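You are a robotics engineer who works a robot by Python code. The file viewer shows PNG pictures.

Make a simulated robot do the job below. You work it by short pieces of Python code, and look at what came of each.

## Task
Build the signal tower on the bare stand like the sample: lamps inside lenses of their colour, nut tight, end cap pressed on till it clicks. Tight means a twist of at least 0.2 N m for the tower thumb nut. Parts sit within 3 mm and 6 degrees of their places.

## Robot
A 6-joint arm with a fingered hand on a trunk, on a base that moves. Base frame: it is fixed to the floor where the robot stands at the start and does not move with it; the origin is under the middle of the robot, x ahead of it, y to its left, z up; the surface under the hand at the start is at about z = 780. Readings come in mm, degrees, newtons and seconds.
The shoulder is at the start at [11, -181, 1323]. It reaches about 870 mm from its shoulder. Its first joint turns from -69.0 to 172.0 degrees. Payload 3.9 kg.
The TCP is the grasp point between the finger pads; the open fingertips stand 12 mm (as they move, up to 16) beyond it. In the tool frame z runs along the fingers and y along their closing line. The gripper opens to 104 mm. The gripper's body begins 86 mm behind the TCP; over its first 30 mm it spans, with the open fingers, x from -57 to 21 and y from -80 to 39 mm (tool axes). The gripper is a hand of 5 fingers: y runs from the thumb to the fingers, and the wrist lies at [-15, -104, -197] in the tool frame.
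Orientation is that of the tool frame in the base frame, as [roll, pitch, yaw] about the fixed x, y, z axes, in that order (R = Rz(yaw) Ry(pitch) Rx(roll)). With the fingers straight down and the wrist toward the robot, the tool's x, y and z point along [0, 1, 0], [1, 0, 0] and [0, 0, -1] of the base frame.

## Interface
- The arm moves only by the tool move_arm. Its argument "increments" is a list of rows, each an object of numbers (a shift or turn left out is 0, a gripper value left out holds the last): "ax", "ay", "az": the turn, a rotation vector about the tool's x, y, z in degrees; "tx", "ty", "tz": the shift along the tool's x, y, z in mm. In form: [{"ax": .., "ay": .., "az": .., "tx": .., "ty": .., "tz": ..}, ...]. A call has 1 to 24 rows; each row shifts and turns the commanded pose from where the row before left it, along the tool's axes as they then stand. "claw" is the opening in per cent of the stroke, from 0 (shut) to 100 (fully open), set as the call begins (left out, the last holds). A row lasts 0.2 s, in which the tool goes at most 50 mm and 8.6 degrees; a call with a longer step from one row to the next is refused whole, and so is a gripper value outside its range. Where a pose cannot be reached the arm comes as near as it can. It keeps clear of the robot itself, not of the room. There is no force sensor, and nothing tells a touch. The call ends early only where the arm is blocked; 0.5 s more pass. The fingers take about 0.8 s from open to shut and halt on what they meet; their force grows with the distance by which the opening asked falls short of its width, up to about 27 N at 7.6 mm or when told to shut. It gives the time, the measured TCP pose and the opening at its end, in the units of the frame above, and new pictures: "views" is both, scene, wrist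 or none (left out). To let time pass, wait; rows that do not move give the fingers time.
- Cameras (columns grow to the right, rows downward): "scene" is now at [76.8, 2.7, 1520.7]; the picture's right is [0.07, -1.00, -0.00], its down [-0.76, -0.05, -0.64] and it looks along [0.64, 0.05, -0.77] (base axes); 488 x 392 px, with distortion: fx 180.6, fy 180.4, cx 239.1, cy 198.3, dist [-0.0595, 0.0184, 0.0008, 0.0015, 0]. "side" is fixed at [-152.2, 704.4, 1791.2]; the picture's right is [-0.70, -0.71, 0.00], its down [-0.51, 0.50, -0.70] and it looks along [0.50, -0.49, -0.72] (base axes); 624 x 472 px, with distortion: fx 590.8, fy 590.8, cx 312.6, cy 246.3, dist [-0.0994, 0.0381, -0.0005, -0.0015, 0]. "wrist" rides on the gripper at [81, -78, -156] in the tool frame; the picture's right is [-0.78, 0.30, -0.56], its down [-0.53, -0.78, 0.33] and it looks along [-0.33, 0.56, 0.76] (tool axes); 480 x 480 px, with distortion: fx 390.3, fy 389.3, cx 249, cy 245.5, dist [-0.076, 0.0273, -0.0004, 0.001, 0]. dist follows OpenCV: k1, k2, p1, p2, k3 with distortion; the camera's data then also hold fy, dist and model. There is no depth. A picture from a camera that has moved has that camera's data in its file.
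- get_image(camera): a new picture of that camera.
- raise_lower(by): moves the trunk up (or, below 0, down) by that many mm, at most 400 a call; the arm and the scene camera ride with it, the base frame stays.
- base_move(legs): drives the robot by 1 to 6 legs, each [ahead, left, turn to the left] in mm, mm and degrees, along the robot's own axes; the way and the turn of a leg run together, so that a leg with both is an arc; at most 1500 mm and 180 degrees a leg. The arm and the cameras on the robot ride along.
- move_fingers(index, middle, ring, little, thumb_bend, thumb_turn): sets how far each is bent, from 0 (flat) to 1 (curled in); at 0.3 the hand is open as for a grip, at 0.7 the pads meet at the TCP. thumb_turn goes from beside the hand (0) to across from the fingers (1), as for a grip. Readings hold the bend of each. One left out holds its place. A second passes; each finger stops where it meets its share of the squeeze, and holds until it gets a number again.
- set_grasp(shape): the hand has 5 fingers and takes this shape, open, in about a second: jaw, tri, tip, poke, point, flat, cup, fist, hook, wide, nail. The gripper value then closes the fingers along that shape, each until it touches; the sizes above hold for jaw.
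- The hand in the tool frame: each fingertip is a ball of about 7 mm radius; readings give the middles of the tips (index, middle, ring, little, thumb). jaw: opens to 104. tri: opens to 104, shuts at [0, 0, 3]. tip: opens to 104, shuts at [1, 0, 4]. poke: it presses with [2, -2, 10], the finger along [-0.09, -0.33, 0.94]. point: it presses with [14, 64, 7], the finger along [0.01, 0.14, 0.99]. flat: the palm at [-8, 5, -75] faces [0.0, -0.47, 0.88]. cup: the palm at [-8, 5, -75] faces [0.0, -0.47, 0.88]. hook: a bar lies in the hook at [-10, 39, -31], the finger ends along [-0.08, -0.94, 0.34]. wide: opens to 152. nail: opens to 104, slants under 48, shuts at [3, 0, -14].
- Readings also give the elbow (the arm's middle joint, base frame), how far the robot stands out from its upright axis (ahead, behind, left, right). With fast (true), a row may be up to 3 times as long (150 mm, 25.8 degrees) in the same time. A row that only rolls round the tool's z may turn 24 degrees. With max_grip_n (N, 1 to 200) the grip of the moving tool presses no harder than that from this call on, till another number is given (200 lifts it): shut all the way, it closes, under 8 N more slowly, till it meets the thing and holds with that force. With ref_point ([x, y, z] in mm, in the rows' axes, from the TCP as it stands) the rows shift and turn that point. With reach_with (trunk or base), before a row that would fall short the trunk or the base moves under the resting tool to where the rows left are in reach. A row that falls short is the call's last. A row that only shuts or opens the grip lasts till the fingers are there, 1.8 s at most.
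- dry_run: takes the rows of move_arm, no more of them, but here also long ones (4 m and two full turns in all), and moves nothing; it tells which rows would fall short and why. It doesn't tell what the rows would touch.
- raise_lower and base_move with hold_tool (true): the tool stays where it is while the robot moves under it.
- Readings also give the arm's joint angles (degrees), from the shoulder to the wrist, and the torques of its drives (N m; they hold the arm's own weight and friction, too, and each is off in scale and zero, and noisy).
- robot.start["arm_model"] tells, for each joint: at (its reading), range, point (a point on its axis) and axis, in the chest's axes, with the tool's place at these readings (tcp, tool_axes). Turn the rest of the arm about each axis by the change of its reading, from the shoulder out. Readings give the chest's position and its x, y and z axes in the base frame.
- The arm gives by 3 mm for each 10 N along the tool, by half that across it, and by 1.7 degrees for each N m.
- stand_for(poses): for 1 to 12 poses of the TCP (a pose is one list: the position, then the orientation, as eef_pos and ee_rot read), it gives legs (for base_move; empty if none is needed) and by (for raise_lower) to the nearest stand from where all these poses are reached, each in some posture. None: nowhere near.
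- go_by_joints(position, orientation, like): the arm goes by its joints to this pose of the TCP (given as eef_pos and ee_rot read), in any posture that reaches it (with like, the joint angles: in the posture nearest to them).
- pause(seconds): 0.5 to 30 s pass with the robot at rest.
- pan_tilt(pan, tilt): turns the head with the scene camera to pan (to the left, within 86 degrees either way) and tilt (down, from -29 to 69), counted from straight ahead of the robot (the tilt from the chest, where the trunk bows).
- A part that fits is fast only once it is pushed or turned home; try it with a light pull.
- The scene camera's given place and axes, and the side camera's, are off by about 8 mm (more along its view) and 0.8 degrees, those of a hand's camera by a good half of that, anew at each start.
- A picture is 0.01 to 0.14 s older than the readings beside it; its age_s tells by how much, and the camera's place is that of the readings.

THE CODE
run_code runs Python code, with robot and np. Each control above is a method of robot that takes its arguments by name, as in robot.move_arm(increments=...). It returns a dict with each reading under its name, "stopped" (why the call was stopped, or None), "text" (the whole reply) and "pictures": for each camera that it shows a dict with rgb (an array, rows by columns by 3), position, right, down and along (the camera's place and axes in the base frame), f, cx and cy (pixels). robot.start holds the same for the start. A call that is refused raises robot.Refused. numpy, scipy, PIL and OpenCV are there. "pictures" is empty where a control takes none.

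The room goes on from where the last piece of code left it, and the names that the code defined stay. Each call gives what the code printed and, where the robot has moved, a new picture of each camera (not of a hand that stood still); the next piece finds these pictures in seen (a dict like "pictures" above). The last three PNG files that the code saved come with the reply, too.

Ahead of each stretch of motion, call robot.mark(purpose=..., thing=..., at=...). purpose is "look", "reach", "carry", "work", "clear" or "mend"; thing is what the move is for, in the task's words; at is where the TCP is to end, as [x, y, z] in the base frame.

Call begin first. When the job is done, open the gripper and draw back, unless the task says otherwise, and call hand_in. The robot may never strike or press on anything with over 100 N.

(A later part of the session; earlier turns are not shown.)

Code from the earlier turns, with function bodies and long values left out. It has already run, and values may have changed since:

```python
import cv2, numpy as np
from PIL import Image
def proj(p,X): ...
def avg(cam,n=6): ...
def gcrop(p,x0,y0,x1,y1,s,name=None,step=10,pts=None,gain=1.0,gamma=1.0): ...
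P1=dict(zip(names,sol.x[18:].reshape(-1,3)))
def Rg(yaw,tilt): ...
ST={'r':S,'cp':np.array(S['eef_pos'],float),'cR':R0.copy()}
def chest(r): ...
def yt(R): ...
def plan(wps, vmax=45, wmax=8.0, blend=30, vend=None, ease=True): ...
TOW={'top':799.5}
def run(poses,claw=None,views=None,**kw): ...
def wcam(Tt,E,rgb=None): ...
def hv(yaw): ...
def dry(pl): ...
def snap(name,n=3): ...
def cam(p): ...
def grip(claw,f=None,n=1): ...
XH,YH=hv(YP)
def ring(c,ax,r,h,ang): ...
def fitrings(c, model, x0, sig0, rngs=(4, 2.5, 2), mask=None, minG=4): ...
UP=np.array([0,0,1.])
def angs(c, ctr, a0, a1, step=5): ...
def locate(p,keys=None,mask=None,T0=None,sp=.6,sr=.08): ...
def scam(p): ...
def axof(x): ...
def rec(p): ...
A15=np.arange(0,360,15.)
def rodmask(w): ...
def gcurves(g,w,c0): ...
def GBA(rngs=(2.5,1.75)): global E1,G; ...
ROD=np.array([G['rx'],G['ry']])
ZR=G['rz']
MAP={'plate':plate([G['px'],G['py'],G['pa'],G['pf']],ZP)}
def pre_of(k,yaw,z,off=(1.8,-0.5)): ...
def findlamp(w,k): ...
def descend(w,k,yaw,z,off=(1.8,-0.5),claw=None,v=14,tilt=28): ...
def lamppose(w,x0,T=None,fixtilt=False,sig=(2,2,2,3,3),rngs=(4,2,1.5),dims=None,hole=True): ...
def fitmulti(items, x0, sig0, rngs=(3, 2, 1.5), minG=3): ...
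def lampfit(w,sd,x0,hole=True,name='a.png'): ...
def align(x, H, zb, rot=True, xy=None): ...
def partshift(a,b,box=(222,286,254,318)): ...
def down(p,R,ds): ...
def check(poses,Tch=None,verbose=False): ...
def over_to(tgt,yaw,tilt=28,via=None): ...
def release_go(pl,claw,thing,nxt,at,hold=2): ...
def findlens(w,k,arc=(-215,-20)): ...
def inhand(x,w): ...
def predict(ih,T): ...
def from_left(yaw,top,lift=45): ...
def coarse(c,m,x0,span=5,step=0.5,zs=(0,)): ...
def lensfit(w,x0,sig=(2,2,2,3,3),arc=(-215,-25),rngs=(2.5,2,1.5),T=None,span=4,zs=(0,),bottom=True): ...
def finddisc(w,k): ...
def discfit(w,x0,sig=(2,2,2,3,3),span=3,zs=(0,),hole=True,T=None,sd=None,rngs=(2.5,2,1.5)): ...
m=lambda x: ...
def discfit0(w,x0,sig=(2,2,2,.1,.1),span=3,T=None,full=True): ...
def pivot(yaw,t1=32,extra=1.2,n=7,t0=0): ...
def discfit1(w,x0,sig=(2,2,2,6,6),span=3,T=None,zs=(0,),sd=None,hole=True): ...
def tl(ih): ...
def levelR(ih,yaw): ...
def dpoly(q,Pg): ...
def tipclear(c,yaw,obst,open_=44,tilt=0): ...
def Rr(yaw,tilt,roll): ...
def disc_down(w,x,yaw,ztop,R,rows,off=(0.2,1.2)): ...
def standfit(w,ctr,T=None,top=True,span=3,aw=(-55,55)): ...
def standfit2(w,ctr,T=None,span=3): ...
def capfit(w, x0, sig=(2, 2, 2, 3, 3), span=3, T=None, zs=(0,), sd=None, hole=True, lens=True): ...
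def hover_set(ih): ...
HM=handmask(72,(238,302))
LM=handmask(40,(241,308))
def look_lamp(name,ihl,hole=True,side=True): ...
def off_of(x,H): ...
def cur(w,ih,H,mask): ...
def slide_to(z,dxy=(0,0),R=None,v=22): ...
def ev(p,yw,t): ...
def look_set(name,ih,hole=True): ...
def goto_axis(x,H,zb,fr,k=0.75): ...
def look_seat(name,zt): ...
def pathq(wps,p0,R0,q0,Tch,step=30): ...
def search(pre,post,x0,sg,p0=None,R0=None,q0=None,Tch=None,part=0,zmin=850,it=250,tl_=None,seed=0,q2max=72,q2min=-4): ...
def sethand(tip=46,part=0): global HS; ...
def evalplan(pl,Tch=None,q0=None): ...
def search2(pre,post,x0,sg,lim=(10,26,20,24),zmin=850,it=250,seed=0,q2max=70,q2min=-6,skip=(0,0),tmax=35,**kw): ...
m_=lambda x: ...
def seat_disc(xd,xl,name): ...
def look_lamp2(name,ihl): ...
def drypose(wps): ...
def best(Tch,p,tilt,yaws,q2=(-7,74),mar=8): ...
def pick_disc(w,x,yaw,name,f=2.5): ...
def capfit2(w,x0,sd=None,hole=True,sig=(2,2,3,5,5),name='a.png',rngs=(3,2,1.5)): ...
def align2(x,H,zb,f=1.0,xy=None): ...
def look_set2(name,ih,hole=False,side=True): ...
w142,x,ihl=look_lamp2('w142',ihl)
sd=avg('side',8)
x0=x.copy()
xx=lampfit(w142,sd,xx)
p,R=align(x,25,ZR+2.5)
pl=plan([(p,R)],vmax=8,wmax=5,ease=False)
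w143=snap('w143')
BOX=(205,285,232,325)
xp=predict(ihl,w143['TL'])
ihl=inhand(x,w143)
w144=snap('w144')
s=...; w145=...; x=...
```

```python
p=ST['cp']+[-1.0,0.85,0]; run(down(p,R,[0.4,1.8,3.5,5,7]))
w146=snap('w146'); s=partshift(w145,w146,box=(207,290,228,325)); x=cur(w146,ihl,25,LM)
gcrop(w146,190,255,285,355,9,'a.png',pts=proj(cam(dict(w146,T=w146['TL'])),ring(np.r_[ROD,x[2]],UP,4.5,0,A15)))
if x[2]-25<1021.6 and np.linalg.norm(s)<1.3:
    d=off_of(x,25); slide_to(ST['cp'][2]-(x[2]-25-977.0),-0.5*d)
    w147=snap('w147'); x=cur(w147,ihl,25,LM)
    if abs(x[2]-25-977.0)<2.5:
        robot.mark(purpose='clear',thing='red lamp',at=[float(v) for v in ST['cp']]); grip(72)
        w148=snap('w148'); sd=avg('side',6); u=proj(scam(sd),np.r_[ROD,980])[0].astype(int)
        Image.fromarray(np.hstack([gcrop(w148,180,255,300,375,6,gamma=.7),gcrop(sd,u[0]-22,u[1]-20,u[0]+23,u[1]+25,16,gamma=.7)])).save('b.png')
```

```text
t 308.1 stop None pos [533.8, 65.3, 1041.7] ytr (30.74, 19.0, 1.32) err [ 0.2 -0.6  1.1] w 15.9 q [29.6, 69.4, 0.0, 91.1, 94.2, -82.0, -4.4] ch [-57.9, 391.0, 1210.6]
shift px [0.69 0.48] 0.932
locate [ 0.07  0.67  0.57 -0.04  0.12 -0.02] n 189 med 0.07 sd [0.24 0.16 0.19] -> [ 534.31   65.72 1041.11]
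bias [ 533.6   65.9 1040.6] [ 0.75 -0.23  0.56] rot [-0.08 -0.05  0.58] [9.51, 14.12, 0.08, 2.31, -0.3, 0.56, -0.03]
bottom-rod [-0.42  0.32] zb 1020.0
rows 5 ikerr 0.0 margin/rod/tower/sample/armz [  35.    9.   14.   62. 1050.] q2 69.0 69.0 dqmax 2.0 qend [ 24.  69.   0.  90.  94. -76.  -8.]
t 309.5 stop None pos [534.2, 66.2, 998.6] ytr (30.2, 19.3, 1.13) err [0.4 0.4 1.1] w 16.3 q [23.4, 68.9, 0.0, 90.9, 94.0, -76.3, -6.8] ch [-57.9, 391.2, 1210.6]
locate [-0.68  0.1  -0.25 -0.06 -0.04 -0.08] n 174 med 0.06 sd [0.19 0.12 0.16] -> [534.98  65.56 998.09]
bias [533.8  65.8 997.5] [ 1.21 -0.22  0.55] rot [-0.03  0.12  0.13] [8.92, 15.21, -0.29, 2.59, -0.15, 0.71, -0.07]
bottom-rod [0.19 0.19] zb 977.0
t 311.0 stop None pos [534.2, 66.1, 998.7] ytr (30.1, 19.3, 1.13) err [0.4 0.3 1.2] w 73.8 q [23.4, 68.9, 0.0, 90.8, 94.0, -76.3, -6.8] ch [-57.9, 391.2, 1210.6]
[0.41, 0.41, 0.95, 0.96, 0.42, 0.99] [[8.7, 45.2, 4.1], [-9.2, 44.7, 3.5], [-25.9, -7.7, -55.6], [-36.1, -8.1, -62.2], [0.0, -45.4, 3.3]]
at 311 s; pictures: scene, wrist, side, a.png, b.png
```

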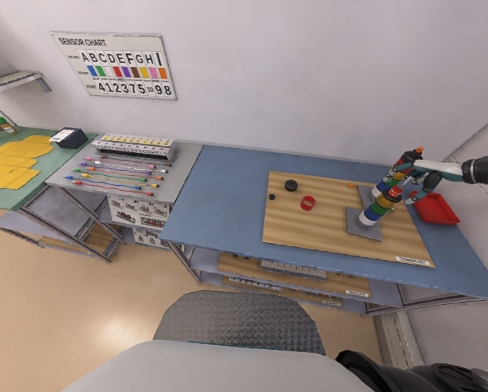

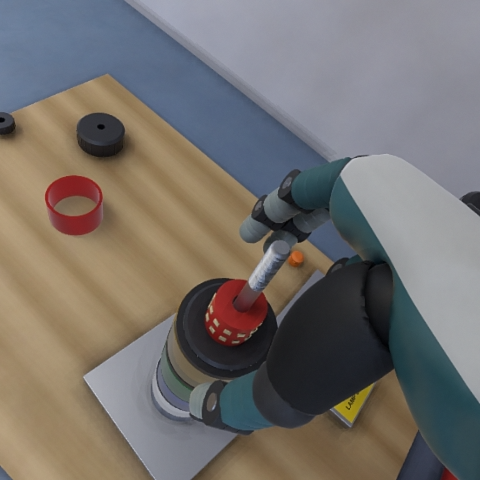

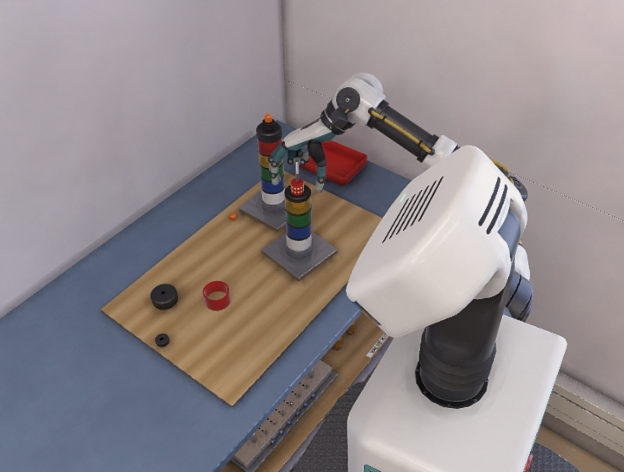

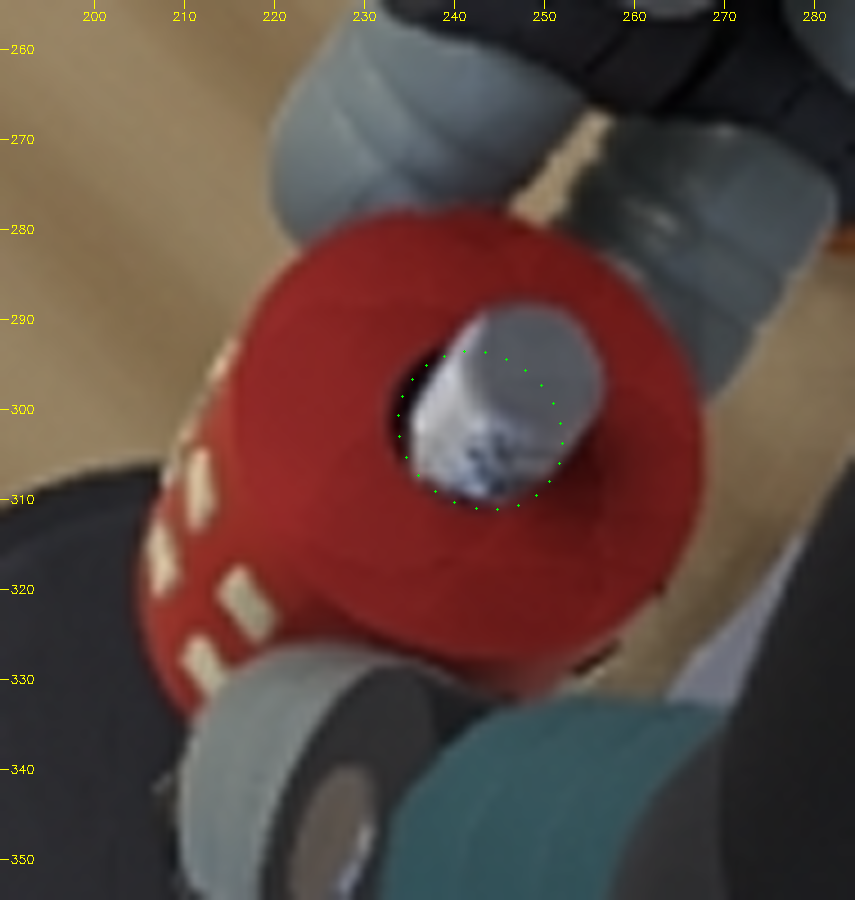

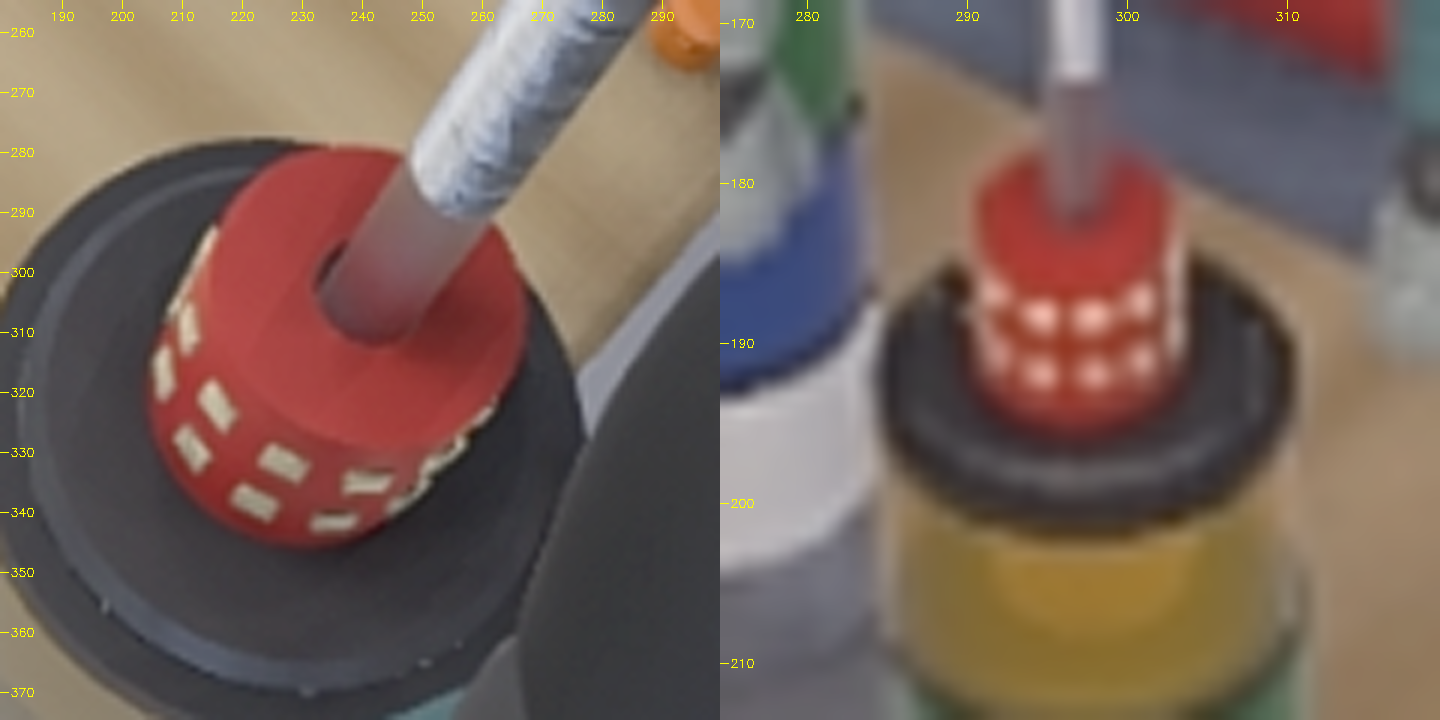

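```python
TOW['top']=1002.3; Tch=chest(ST['r'])
f=lambda e:None if e is None else (e[0],e[1][0],e[1][1],e[1][2])
for t in (0,10):
  for yw in range(0,76,15): print(t,yw,'lensR',f(ev(np.r_[P1['lensR'][:2],812],yw,t)),'top',f(ev(np.r_[P1['top'][:2],808],yw,t)))
  for yw in range(0,61,15): print(t,yw,'rod',[f(ev(np.r_[ROD,z],yw,t)) for z in (997,1100)])
```

```text
0 0 lensR ([23.0, 1.0, 0.0, 94.0, -8.0, -77.0, 14.0], 24.0, 122.0, 219.0) top ([40.0, -6.0, 0.0, 64.0, -16.0, -66.0, 19.0], 17.0, 188.0, 278.0)
0 15 lensR ([23.0, 6.0, 0.0, 95.0, 6.0, -78.0, 0.0], 29.0, 94.0, 222.0) top ([40.0, -3.0, 0.0, 67.0, -3.0, -67.0, 1.0], 20.0, 162.0, 254.0)
0 30 lensR ([24.0, 10.0, 0.0, 95.0, 19.0, -79.0, -13.0], 33.0, 67.0, 207.0) top ([41.0, 0.0, 0.0, 66.0, 10.0, -69.0, -16.0], 23.0, 140.0, 226.0)
0 45 lensR ([26.0, 14.0, 0.0, 92.0, 32.0, -82.0, -27.0], 33.0, 43.0, 179.0) top ([45.0, 3.0, 0.0, 62.0, 22.0, -72.0, -33.0], 26.0, 126.0, 202.0)
0 60 lensR ([30.0, 17.0, 0.0, 87.0, 42.0, -86.0, -42.0], 29.0, 28.0, 154.0) top ([50.0, 5.0, 0.0, 54.0, 31.0, -76.0, -49.0], 28.0, 121.0, 182.0)
0 75 lensR ([35.0, 17.0, 0.0, 79.0, 48.0, -93.0, -57.0], 22.0, 24.0, 132.0) top ([59.0, 7.0, 0.0, 37.0, 38.0, -79.0, -68.0], 17.0, 126.0, 169.0)
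0 0 rod [([14.0, 66.0, 0.0, 113.0, 50.0, -79.0, 36.0], 14.0, -12.0, 75.0), ([36.0, 60.0, 0.0, 112.0, 52.0, -100.0, 29.0], 15.0, 35.0, 89.0)]
0 15 rod [([10.0, 75.0, 0.0, 111.0, 65.0, -67.0, 21.0], 5.0, -12.0, 80.0), ([34.0, 67.0, 0.0, 109.0, 66.0, -91.0, 17.0], 13.0, 35.0, 94.0)]
0 30 rod [([14.0, 73.0, 0.0, 105.0, 77.0, -68.0, -0.0], 7.0, -12.0, 76.0), ([37.0, 67.0, 0.0, 103.0, 76.0, -91.0, 0.0], 13.0, 35.0, 102.0)]
0 45 rod [([23.0, 67.0, 0.0, 98.0, 84.0, -78.0, -21.0], 13.0, -12.0, 76.0), ([43.0, 63.0, 0.0, 96.0, 81.0, -97.0, -17.0], 17.0, 35.0, 103.0)]
0 60 rod [([32.0, 61.0, 0.0, 90.0, 86.0, -91.0, -38.0], 19.0, -12.0, 80.0), ([50.0, 58.0, 0.0, 88.0, 84.0, -107.0, -33.0], 8.0, 35.0, 108.0)]
10 0 lensR ([21.0, 7.0, 0.0, 96.0, 5.0, -76.0, 19.0], 30.0, 91.0, 207.0) top ([38.0, -2.0, 0.0, 69.0, -4.0, -66.0, 19.0], 21.0, 154.0, 250.0)
10 15 lensR ([22.0, 12.0, 0.0, 95.0, 20.0, -77.0, 5.0], 35.0, 61.0, 205.0) top ([40.0, 1.0, 0.0, 68.0, 10.0, -68.0, 2.0], 24.0, 130.0, 220.0)
10 30 lensR ([25.0, 16.0, 0.0, 92.0, 33.0, -79.0, -9.0], 36.0, 34.0, 174.0) top ([44.0, 4.0, 0.0, 63.0, 23.0, -71.0, -15.0], 27.0, 115.0, 194.0)
10 45 lensR ([29.0, 18.0, 0.0, 86.0, 43.0, -84.0, -25.0], 31.0, 17.0, 146.0) top ([50.0, 7.0, 0.0, 53.0, 33.0, -74.0, -32.0], 30.0, 111.0, 172.0)
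10 60 lensR ([35.0, 19.0, 0.0, 77.0, 50.0, -90.0, -40.0], 25.0, 14.0, 122.0) top ([61.0, 8.0, 0.0, 33.0, 39.0, -76.0, -53.0], 13.0, 118.0, 159.0)
10 75 lensR ([42.0, 18.0, 0.0, 66.0, 52.0, -97.0, -56.0], 18.0, 27.0, 106.0) top None
10 0 rod [None, ([26.0, 77.0, 0.0, 110.0, 71.0, -80.0, 38.0], 3.0, 34.0, 89.0)]
10 15 rod [([7.0, 81.0, 0.0, 106.0, 81.0, -58.0, 19.0], -1.0, -4.0, 76.0), ([31.0, 73.0, 0.0, 104.0, 79.0, -84.0, 18.0], 7.0, 34.0, 94.0)]
10 30 rod [([20.0, 70.0, 0.0, 98.0, 85.0, -74.0, -4.0], 10.0, -4.0, 67.0), ([40.0, 66.0, 0.0, 96.0, 83.0, -93.0, -0.0], 14.0, 34.0, 95.0)]
10 45 rod [([32.0, 61.0, 0.0, 88.0, 86.0, -89.0, -22.0], 19.0, -4.0, 64.0), ([50.0, 59.0, 0.0, 86.0, 84.0, -105.0, -17.0], 10.0, 34.0, 94.0)]
10 60 rod [([42.0, 54.0, 0.0, 78.0, 84.0, -103.0, -39.0], 12.0, -4.0, 66.0), ([59.0, 52.0, 0.0, 76.0, 81.0, -117.0, -32.0], -2.0, 34.0, 99.0)]
at 311 s; pictures: none, as the robot has not moved
```

```python
yaw=28; TI=8; tgt=pre_of('lensR',yaw,845,off=(0.7,0)); p=ST['cp'].copy()
wp=[(p+[0,0,25]-4*XH,ST['cR'],25),(np.r_[ROD,1086]-4*XH,Rg(31,17)),([555,165,1075],Rg(30,13)),([562,275,950],Rg(yaw,9)),(tgt+[0,0,25],Rg(yaw,TI)),(tgt,Rg(yaw,TI),25)]
o,_=evalplan(plan(wp,vmax=10,wmax=2)); print(o[:,2].round(),o[:,3].round())
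pl=plan(wp); o=check(pl); dry(pl); assert o[2:,2].min()>20 and o[2:,3].min()>20 and o[:,1].min()>10
robot.mark(purpose='reach',thing='red lens',at=[float(tgt[0]),float(tgt[1]),814.0])
run(pl); MAP.pop('lensR',None)
w149=snap('w149'); i=findlens(w149,'lensR',arc=(-280,-60)); gcrop(w149,130,240,300,420,5,'a.png',pts=i['fit'])
```

```text
[22. 29. 32. 32. 33. 33. 33. 31. 29. 28. 29. 32. 37. 43. 50. 57. 64. 71.
 75. 77. 81. 81. 79. 78. 78. 80. 82. 85. 88. 85. 83. 81. 79. 77. 74. 72.
 69. 67. 66. 65. 65. 67. 67.] [10. 18. 25. 34. 43. 53. 62. 68. 69. 68. 67. 67. 67. 68. 69. 71. 72. 73.
 74. 75. 77. 80. 84. 89. 93. 96. 99. 99. 98. 98. 98. 99. 99. 99. 96. 90.
 83. 77. 71. 66. 60. 55. 48.]
rows 12 ikerr 0.0 margin/rod/tower/sample/armz [ 15.  22.  10.  61. 857.] q2 15.0 69.0 dqmax 9.0 qend [ 26.  15.   0.  97.  29. -84.  -6.]
t 314.0 stop None pos [557.4, 287.7, 844.3] ytr (28.24, 7.9, -0.3) err [-1.7  1.2 -0.7] w 73.9 q [25.9, 14.8, 0.0, 97.4, 28.8, -84.7, -5.9] ch [-57.4, 393.2, 1211.9]
lensR [558.55 287.25] [-0.2  0.1] 90 0.14
at 314 s; pictures: scene, wrist, side, a.png
```

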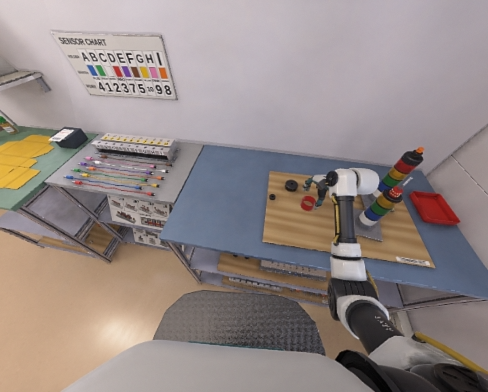

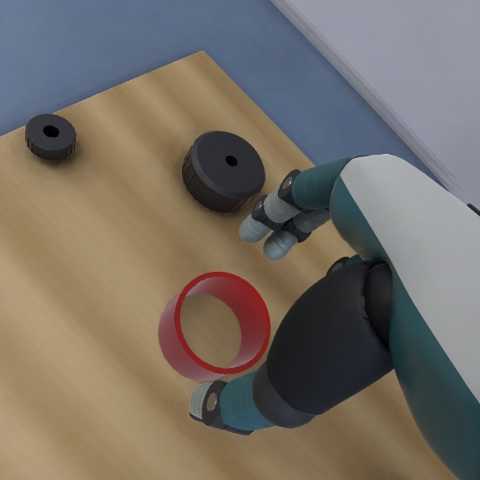

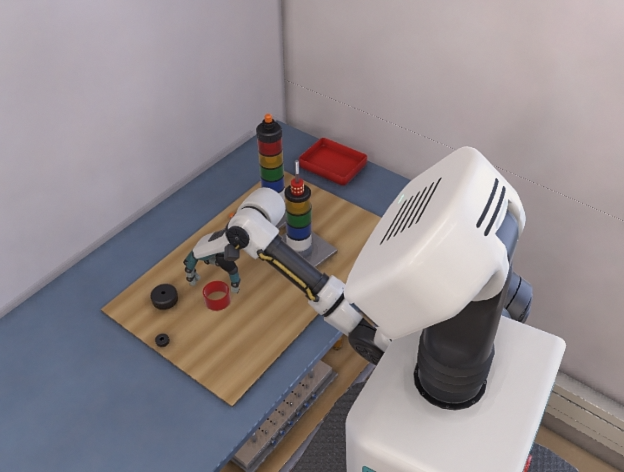

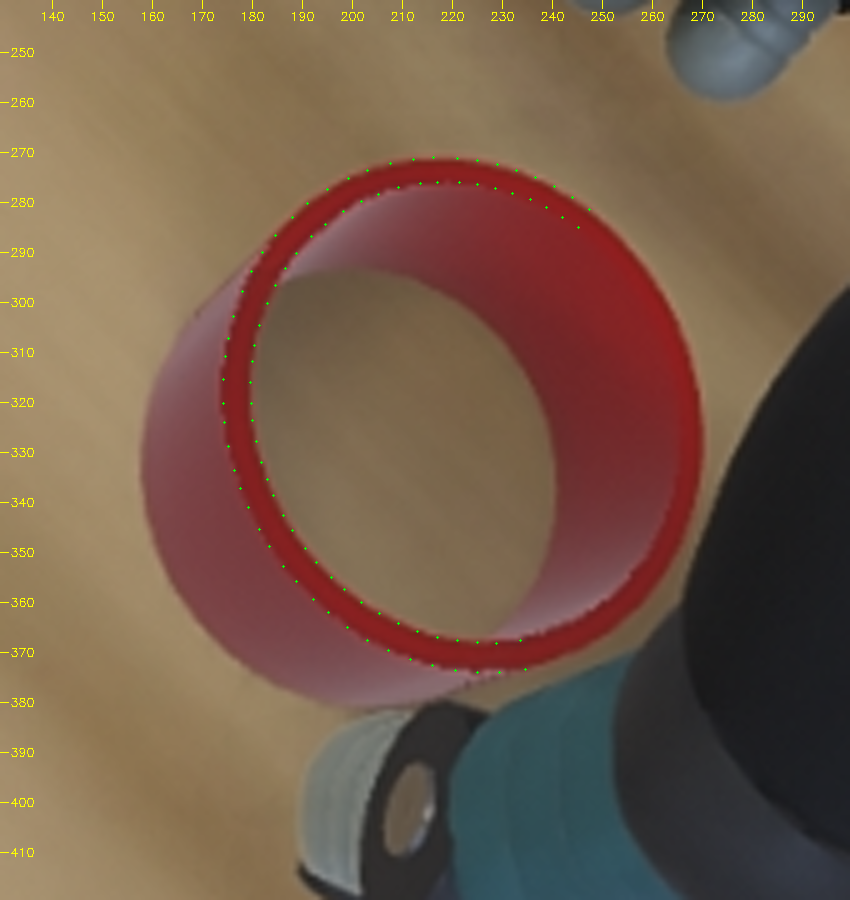

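```python
descend(w149,'lensR',yaw,814,off=(0.7,0),tilt=TI)
grip(0,3.5,n=2)
def lensfit2(w,x0,sig=(2,2,2,3,3),span=3,name='a.png'):
    T=w.get('TL',w['T']); c=wcam(T,E1,w['rgb']); ctr=np.array(x0[:3],float)
    A=angs(c,ctr,-225,-105,5); A2=angs(c,ctr,-45,-15,5); Ai=angs(c,ctr,-270,-105,5); Ai2=angs(c,ctr,-45,0,5); Ab=angs(c,ctr,-120,10,5); Ao=angs(c,ctr,125,200,4)
    def m(x):
        ax=axof(x); C=x[:3]; return [ring(C,ax,27.9,0,A),ring(C,ax,27.9,0,A2),ring(C,ax,24.9,0,Ai),ring(C,ax,24.9,0,Ai2),ring(C,ax,24.9,-32,Ab),ring(C,ax,27.9,-32,Ao)]
    x0=coarse(c,m,x0[:5],span); x,i=fitrings(c,m,x0,sig,rngs=(3,2,1.5),minG=2.5); ax=axof(x); xh,yh=hv(yt(T[:3,:3])[0]); d=x[:3]-T[:3,3]
    print('lens',x.round(2).tolist(),'xh,y,z',np.round([d@xh,d@yh,d[2]],2),i['n'],round(i['med'],2),'bottom-rod',(x[:3]-32*ax-np.r_[ROD,0]).round(2).tolist(),'tilt xh,y',np.degrees(ax@xh).round(2),np.degrees(ax@yh).round(2))
    w['im']=gcrop(w,150,230,310,390,5,name,pts=i['fit']); return x
w150=snap('w150'); x=lensfit2(w150,np.r_[P1['lensR'],0,0]); ih=inhand(x,w150); print(tl(ih))
```

```text
t 315.2 stop None pos [559.0, 285.3, 813.8] ytr (28.24, 8.0, -0.3) err [-1.7  0.1 -0.5] w 73.9 q [24.4, 14.4, 0.0, 93.7, 28.6, -80.1, -8.1] ch [-57.4, 393.2, 1211.9]
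t 316.7 stop None pos [559.0, 285.3, 814.1] ytr (28.24, 7.9, -0.3) err [-1.7  0.1 -0.2] w 50.8 q [24.5, 14.4, 0.0, 93.8, 28.6, -80.1, -8.1] ch [-57.4, 393.2, 1211.9]
[0.51, 0.52, 0.97, 0.98, 0.5, 1.0] [[8.7, 31.0, 4.4], [-9.1, 31.2, 3.8], [-26.0, -7.1, -58.6], [-35.9, -8.1, -64.0], [-0.5, -34.8, 3.4]]
lens [558.06, 287.09, 819.64, -0.31, 0.03] xh,y,z [ 1.43 -0.52  5.43] 120 0.09 bottom-rod [23.57, 219.81, 787.64] tilt xh,y 0.18 -0.26
(array([ 2.17, -0.55, -5.18]), array([ 8.11, -0.55]))
at 317 s; pictures: scene, wrist, side, a.png
```

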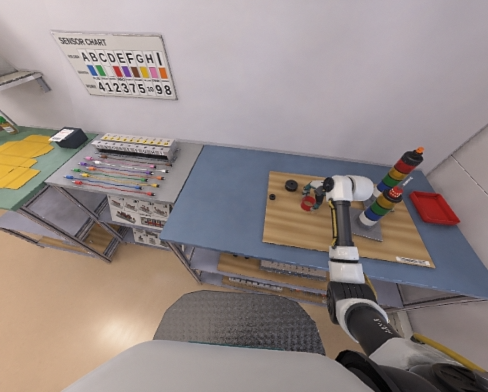

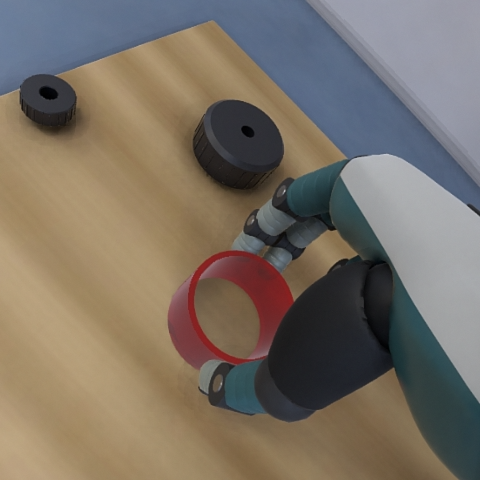

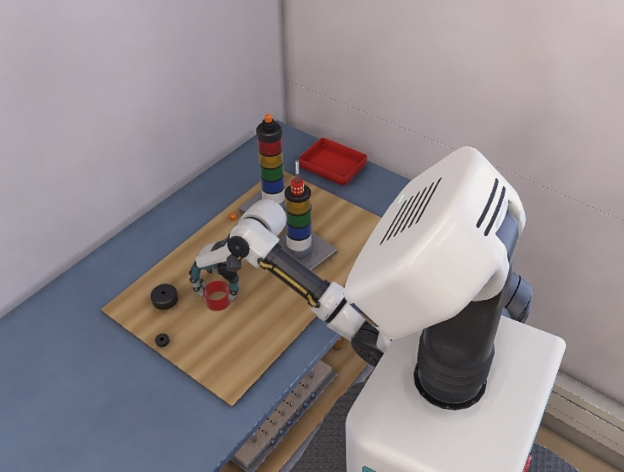

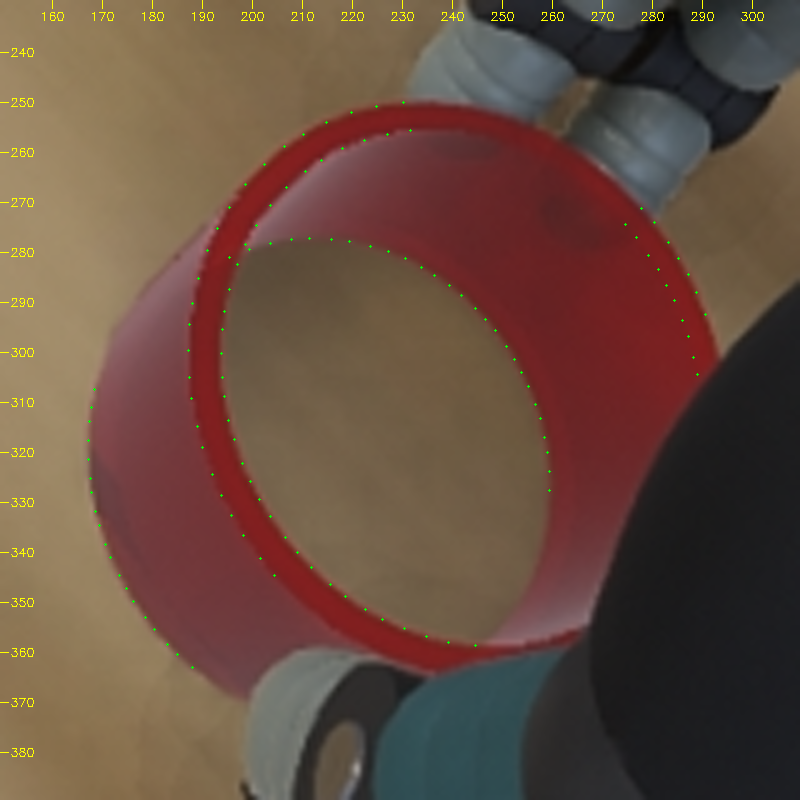

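```python
RQ=Rg(36,TI); hov=np.r_[ROD,974.3+8+32]-RQ@ih[0]-[0.6,0,0.5]; p=ST['cp'].copy()
wp=[(p+[0,0,50],Rg(yaw,TI),25),([562,270,975],Rg(29,TI)),([553,160,1098],Rg(33,TI)),(np.r_[hov[:2],1104],RQ,35),(hov+[0,0,35],RQ,25),(hov,RQ,16)]
pl=plan(wp,vmax=42); o=check(pl,verbose=True); dry(pl); assert o[:,1].min()>8
robot.mark(purpose='carry',thing='red lens',at=[float(hov[0]),float(hov[1]),1001.0])
run(pl); w151=snap('w151'); locate(w151,mask=HM); rec(w151); x=lensfit2(w151,predict(ih,w151['TL'])); print(tl(inhand(x,w151)))
```

```text
[561. 285. 830.] (28.0, 8.0, -0.0) [ 25.  15.   0.  95.  29. -81.  -7.] [  0.  34.  65.  43. 182. 855.]
[561. 285. 854.] (28.03, 8.0, -0.0) [ 27.  16.   0.  97.  30. -85.  -5.] [  0.  30.  65.  50. 181. 861.]
[561. 283. 881.] (28.16, 8.0, 0.0) [ 28.  17.   0.  99.  31. -88.  -4.] [  0.  27.  64.  62. 179. 869.]
[561. 278. 920.] (28.5, 8.0, 0.0) [ 32.  19.   0. 102.  34. -94.  -2.] [  0.  21.  70.  87. 179. 884.]
[562. 271. 959.] (28.89, 8.0, -0.0) [ 35.  21.   0. 104.  36. -98.   1.] [  0.  17.  88. 106. 185. 901.]
[561. 253. 994.] (29.62, 8.0, -0.0) [  38.   26.    0.  105.   42. -101.    3.] [  0.  14. 103. 114. 181. 923.]
[ 558.  226. 1024.] (30.58, 8.0, -0.0) [  40.   32.    0.  105.   50. -103.    4.] [  0.  12.  96. 102. 164. 947.]
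[ 556.  200. 1053.] (31.55, 8.0, -0.0) [  43.   39.    0.  104.   57. -103.    4.] [  0.  12.  92.  86. 150. 974.]
[ 554.  173. 1083.] (32.53, 8.0, 0.0) [  46.   44.    0.  102.   63. -104.    4.] [   0.   11.   74.   86.  136. 1001.]
[ 549.  142. 1098.] (33.58, 8.0, 0.0) [  47.   50.    0.  100.   69. -103.    2.] [   0.   12.   55.   88.  122. 1022.]
[ 543.  109. 1101.] (34.62, 8.0, 0.0) [  46.   56.    0.   98.   76. -100.   -2.] [   0.   15.   43.   87.  108. 1040.]
[ 538.   78. 1099.] (35.63, 8.0, -0.0) [ 43.  62.   0.  95.  81. -97.  -6.] [   0.   18.   43.   85.   96. 1056.]
[ 535.   67. 1079.] (35.99, 8.0, -0.0) [ 38.  65.   0.  94.  84. -92.  -8.] [   0.   23.   37.   65.   83. 1060.]
[ 535.   66. 1055.] (36.0, 8.0, -0.0) [ 33.  67.   0.  95.  85. -87.  -9.] [   0.   28.   33.   42.   74. 1058.]
[ 535.   66. 1037.] (36.0, 8.0, -0.0) [ 29.  68.   0.  95.  86. -84. -10.] [   0.   31.   26.   26.   71. 1055.]
[ 535.   66. 1021.] (36.0, 8.0, -0.0) [ 27.  68.   0.  95.  86. -81. -11.] [   0.   34.   21.   15.   69. 1053.]
[ 535.   66. 1008.] (36.0, 8.0, 0.0) [ 25.  68.   0.  95.  86. -79. -11.] [   0.   36.   13.    9.   67. 1050.]
rows 17 ikerr 0.0 margin/rod/tower/sample/armz [ 11.  13.   9.  67. 855.] q2 14.0 68.0 dqmax 8.0 qend [ 25.  68.   0.  95.  86. -79. -11.]
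t 320.6 stop None pos [535.7, 65.1, 1009.9] ytr (36.21, 8.3, -0.1) err [ 0.4 -1.3  1.5] w 48.1 q [25.7, 67.4, 0.0, 96.0, 85.6, -80.5, -10.6] ch [-56.0, 391.4, 1211.1]
locate [-1.03  1.17  0.75 -0.05  0.04 -0.09] n 147 med 0.06 sd [0.2  0.14 0.21] -> [ 536.3    65.09 1009.63]
bias [ 535.3   66.4 1008.4] [ 0.95 -1.33  1.26] rot [0.23 0.23 0.38] [9.16, 14.68, -0.14, 2.4, -0.42, 0.58, -0.03]
lens [532.38, 69.9, 1013.88, -0.73, 2.99] xh,y,z [ 6.19 -0.3   4.25] 60 0.32 bottom-rod [-1.87, 0.97, 981.93] tilt xh,y 2.84 1.18
(array([ 6.74, -0.3 , -3.31]), array([11.16,  1.13]))
at 321 s; pictures: scene, wrist, side, a.png
```

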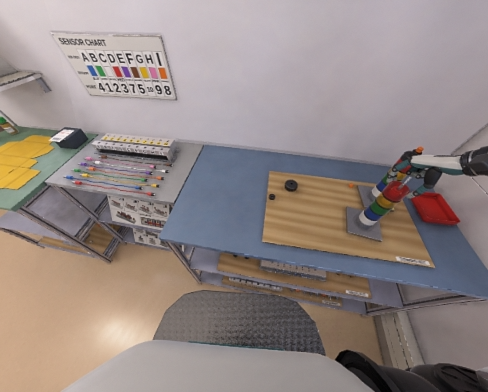

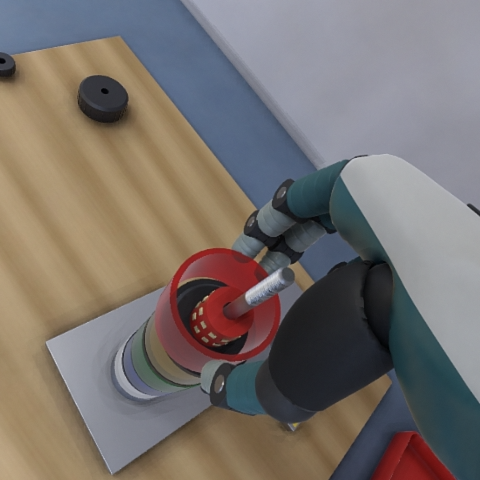

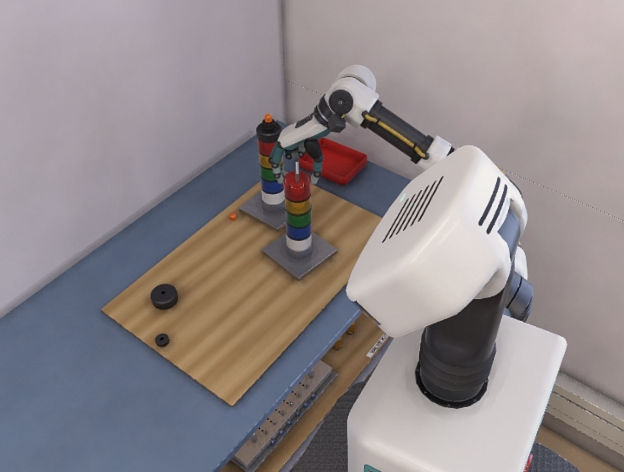

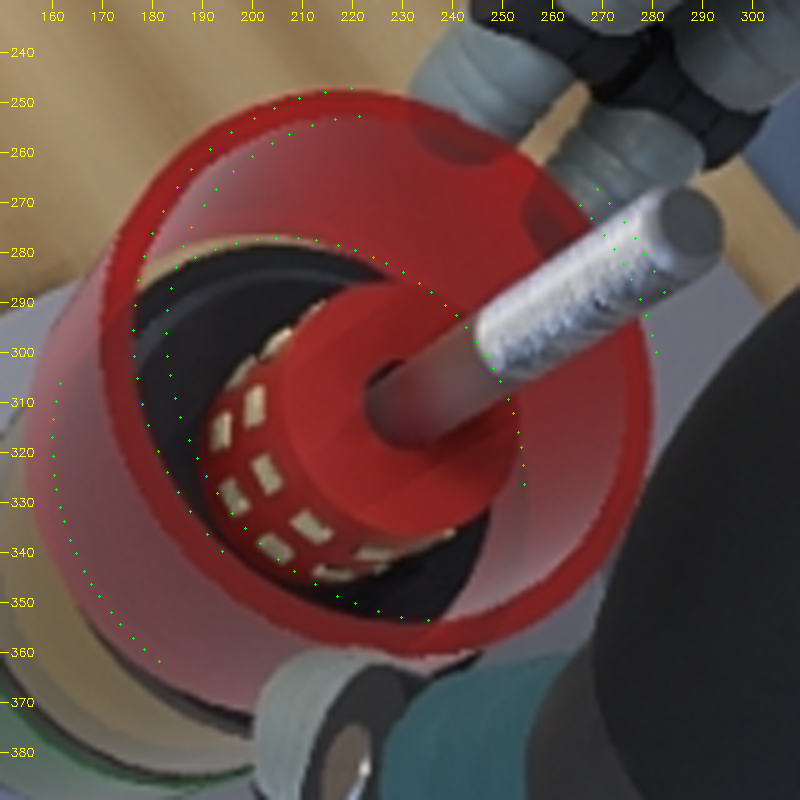

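```python
xh,yh=hv(36); best_=[]
for dx,t in ((3,3),(3,6),(5,3),(5,6),(4,0)):
    x0=x.copy(); x0[:3]+=dx*xh; x0[3:5]=t*xh[:2]; xx=lensfit2(w151,x0,sig=(3,3,3,5,5),span=3); xx=lensfit2(w151,xx,sig=(3,3,3,5,5),span=0.5)
print(ST['r']['fingertips'])
```

```text
lens [530.29, 71.3, 1011.91, -1.35, 2.73] xh,y,z [ 8.56 -1.15  2.28] 99 0.16 bottom-rod [-3.62, 2.52, 979.96] tilt xh,y 2.99 0.53
lens [530.23, 71.28, 1012.04, -1.29, 3.02] xh,y,z [ 8.58 -1.21  2.41] 100 0.17 bottom-rod [-3.71, 2.34, 980.09] tilt xh,y 3.19 0.75
lens [529.18, 70.88, 1015.33, -2.86, 5.28] xh,y,z [ 8.88 -2.3   5.7 ] 94 0.18 bottom-rod [-3.89, 0.69, 983.5] tilt xh,y 5.93 0.83
lens [528.73, 70.7, 1016.48, -2.79, 5.43] xh,y,z [ 9.   -2.76  6.85] 94 0.17 bottom-rod [-4.38, 0.42, 984.66] tilt xh,y 6.01 0.97
lens [530.2, 71.27, 1012.12, -1.25, 3.01] xh,y,z [ 8.59 -1.25  2.49] 101 0.18 bottom-rod [-3.77, 2.33, 980.17] tilt xh,y 3.16 0.78
lens [530.16, 71.26, 1012.19, -1.19, 3.27] xh,y,z [ 8.6  -1.28  2.56] 101 0.18 bottom-rod [-3.84, 2.18, 980.25] tilt xh,y 3.33 0.98
lens [528.9, 70.78, 1016.08, -2.9, 5.47] xh,y,z [ 8.97 -2.58  6.45] 93 0.17 bottom-rod [-4.16, 0.48, 984.27] tilt xh,y 6.1 0.91
lens [527.4, 70.16, 1019.47, -2.03, 5.08] xh,y,z [ 9.36 -4.16  9.84] 94 0.21 bottom-rod [-6.14, 0.08, 987.62] tilt xh,y 5.28 1.38
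lens [530.54, 71.39, 1011.27, -1.34, 2.09] xh,y,z [ 8.48 -0.9   1.64] 104 0.11 bottom-rod [-3.37, 2.96, 979.3] tilt xh,y 2.48 0.16
lens [530.45, 71.36, 1011.51, -1.32, 2.25] xh,y,z [ 8.51 -0.99  1.87] 99 0.12 bottom-rod [-3.48, 2.85, 979.54] tilt xh,y 2.59 0.27
[[7.8, 31.1, 4.1], [-9.3, 27.8, 4.3], [-25.4, -5.6, -61.9], [-36.6, -7.4, -66.7], [-0.6, -34.0, 2.3]]
at 321 s; pictures: a.png
```

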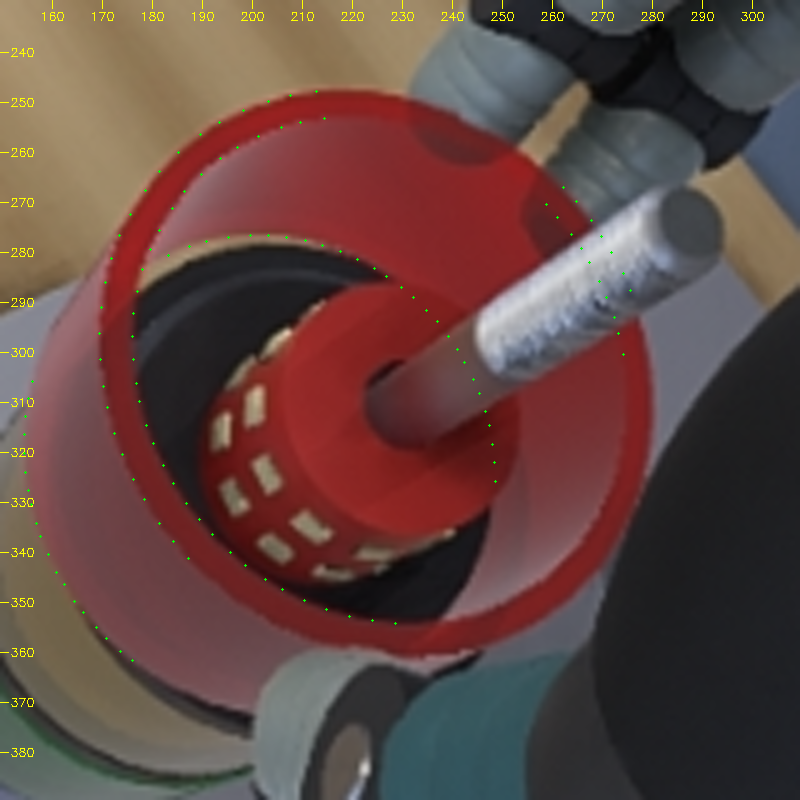

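```python
x=np.r_[530.5,71.38,1011.4,-1.33,2.2]; ih=inhand(x,w151)
p,R=align(x,32,979.0); run([(p,R)],max_grip_n=2.5)
w152=snap('w152'); locate(w152,mask=HM); rec(w152); x=lensfit2(w152,predict(ih,w152['TL']),sig=(2,2,1,2,2),span=3); d=off_of(x,32)
if np.linalg.norm(d)<3:
    goto_axis(x,32,974.0,[.75,.35,0],k=.85)
    w153=snap('w153'); locate(w153,mask=HM); x=lensfit2(w153,np.r_[ROD,1006,0,0],sig=(2,2,1,2,2),span=3,name='b.png')
```

```text
t 321.4 stop None pos [539.2, 60.9, 1009.1] ytr (36.3, 10.4, -0.0) err [-0.2 -1.5  1.4] w 48.0 q [28.3, 65.6, 0.0, 92.7, 86.0, -83.1, -12.0] ch [-56.0, 391.6, 1211.1]
locate [ 0.04 -0.13  0.31 -0.07  0.06 -0.07] n 153 med 0.08 sd [0.18 0.14 0.21] -> [ 539.34   61.46 1008.95]
bias [ 539.4   62.4 1007.7] [-0.09 -0.96  1.28] rot [-0.2   0.07  0.39] [9.98, 14.06, -0.07, 2.81, -0.4, 0.58, -0.04]
lens [533.37, 68.23, 1010.68, -0.27, 0.61] xh,y,z [ 8.99 -0.79  1.73] 103 0.1 bottom-rod [-1.14, 0.63, 978.68] tilt xh,y 0.66 0.15
t 322.2 stop None pos [539.4, 61.9, 1004.3] ytr (36.32, 10.4, -0.1) err [-1.   0.   1.3] w 48.1 q [28.0, 65.1, 0.0, 92.4, 85.5, -82.8, -12.5] ch [-55.9, 391.6, 1211.1]
locate [-1.29  0.19 -0.01 -0.06  0.04 -0.  ] n 149 med 0.07 sd [0.18 0.13 0.2 ] -> [ 540.53   61.33 1003.85]
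lens [534.47, 68.17, 1005.53, -0.64, 1.4] xh,y,z [ 9.1  -0.82  1.68] 101 0.11 bottom-rod [0.17, 0.12, 973.54] tilt xh,y 1.51 0.32
at 322 s; pictures: scene, wrist, side, a.png, b.png
```

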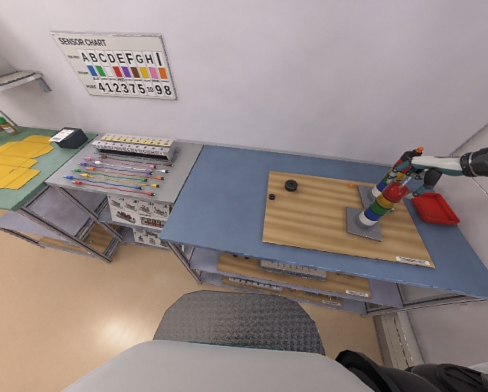

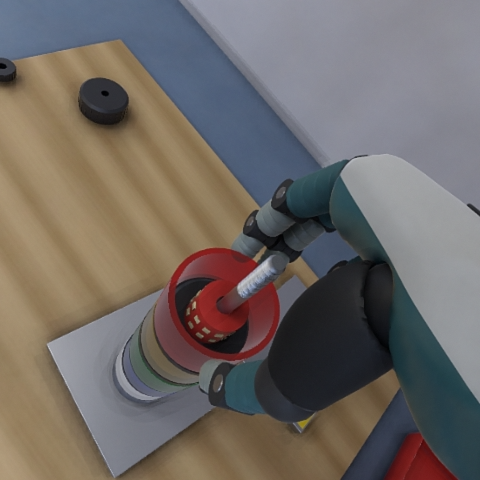

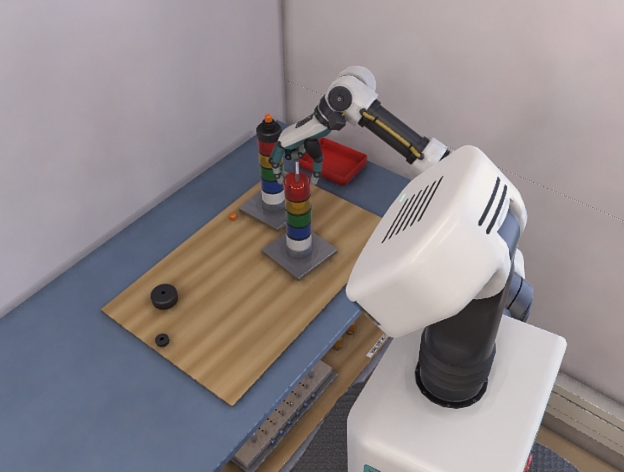

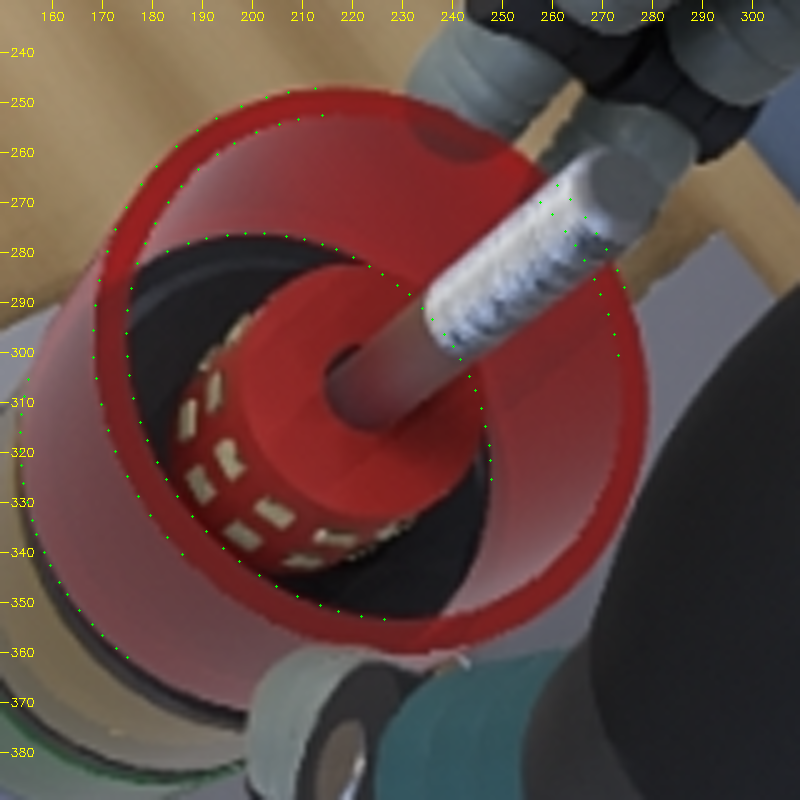

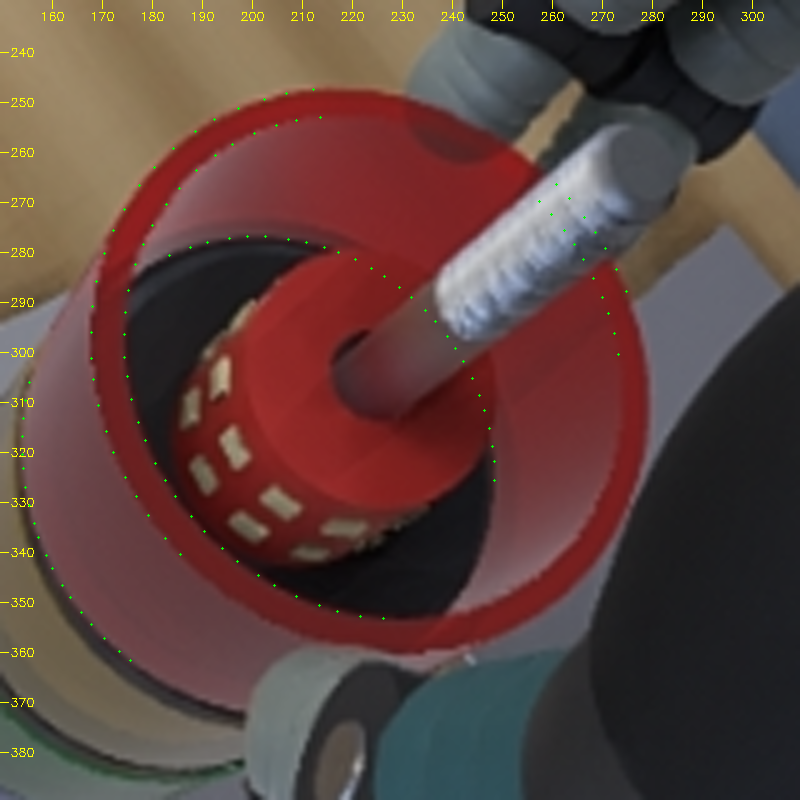

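```python
robot.mark(purpose='clear',thing='red lens',at=[float(v) for v in ST['cp']]); grip(72)
w154=snap('w154'); locate(w154,mask=HM); x=lensfit2(w154,np.r_[ROD,1006,0,0],sig=(2,2,1,2,2),span=2,name='b.png')
assert np.linalg.norm(off_of(x,32))<1.5 and abs(x[2]-1006)<1.8
TOW['top']=1006.3; yaw=30; tgt=pre_of('top',yaw,832,off=(0.3,0)); p=ST['cp'].copy(); print(P1['top'])
wp=[(p+[0,0,25],ST['cR'],25),(np.r_[p[:2],1088],Rg(35,9)),([560,165,1075],Rg(33,TI)),([620,325,940],Rg(yaw,TI)),(tgt+[0,0,25],Rg(yaw,TI)),(tgt,Rg(yaw,TI),22)]
o,_=evalplan(plan(wp,vmax=10,wmax=2)); print(o[:,2].round(),o[:,3].round())
pl=plan(wp); o=check(pl); dry(pl); assert o[2:,2].min()>20 and o[2:,3].min()>20 and o[:,1].min()>8
robot.mark(purpose='reach',thing='black top cover',at=[float(tgt[0]),float(tgt[1]),808.0])
run(pl); w155=snap('w155'); gcrop(w155,140,240,310,410,6,'a.png',gamma=.55)
```

```text
t 323.5 stop None pos [539.3, 61.8, 1004.5] ytr (36.3, 10.4, -0.0) err [-1.1 -0.1  1.5] w 76.2 q [28.0, 65.1, 0.0, 92.4, 85.6, -82.8, -12.5] ch [-55.9, 391.6, 1211.1]
[0.41, 0.41, 0.95, 0.96, 0.41, 0.99] [[9.6, 44.6, 4.3], [-8.2, 44.8, 4.4], [-25.6, -7.1, -56.1], [-37.6, -8.2, -62.6], [-0.3, -45.7, 3.1]]
locate [-1.23  0.2   0.1  -0.04  0.02  0.  ] n 147 med 0.07 sd [0.18 0.13 0.2 ] -> [ 540.42   61.31 1003.91]
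lens [534.75, 67.14, 1004.78, -0.0, -0.13] xh,y,z [ 8.05 -1.11  0.87] 103 0.11 bottom-rod [0.09, -0.04, 972.78] tilt xh,y -0.11 -0.08
[638.04024855 367.70595128 814.42736092]
[ 26.  31.  32.  32.  32.  32.  31.  29.  26.  24.  24.  27.  32.  39.
  46.  53.  61.  68.  75.  80.  84.  89.  94.  98.  99. 102. 105. 107.
 105. 103. 102. 101. 102. 102. 104. 106. 108. 111. 113. 115. 117. 119.
 122. 125. 128. 132. 136. 139. 143. 143.] [ 11.  20.  28.  37.  46.  55.  62.  66.  66.  65.  64.  63.  63.  63.
  64.  66.  67.  69.  71.  74.  77.  81.  85.  91.  97. 104. 108. 113.
 118. 123. 125. 127. 130. 128. 126. 125. 124. 123. 122. 121. 120. 119.
 118. 118. 118. 119. 119. 120. 122. 120.]
rows 14 ikerr 0.0 margin/rod/tower/sample/armz [ 12.  26.  11.  60. 903.] q2 4.0 66.0 dqmax 9.0 qend [ 43.   4.   0.  68.  20. -74. -14.]
t 326.8 stop None pos [637.6, 366.2, 831.2] ytr (30.23, 8.1, -0.2) err [-0.6 -1.2 -0.8] w 76.3 q [43.3, 3.8, 0.0, 68.3, 20.0, -74.7, -13.9] ch [-55.6, 393.9, 1211.8]
at 327 s; pictures: scene, wrist, side, b.png, a.png
```

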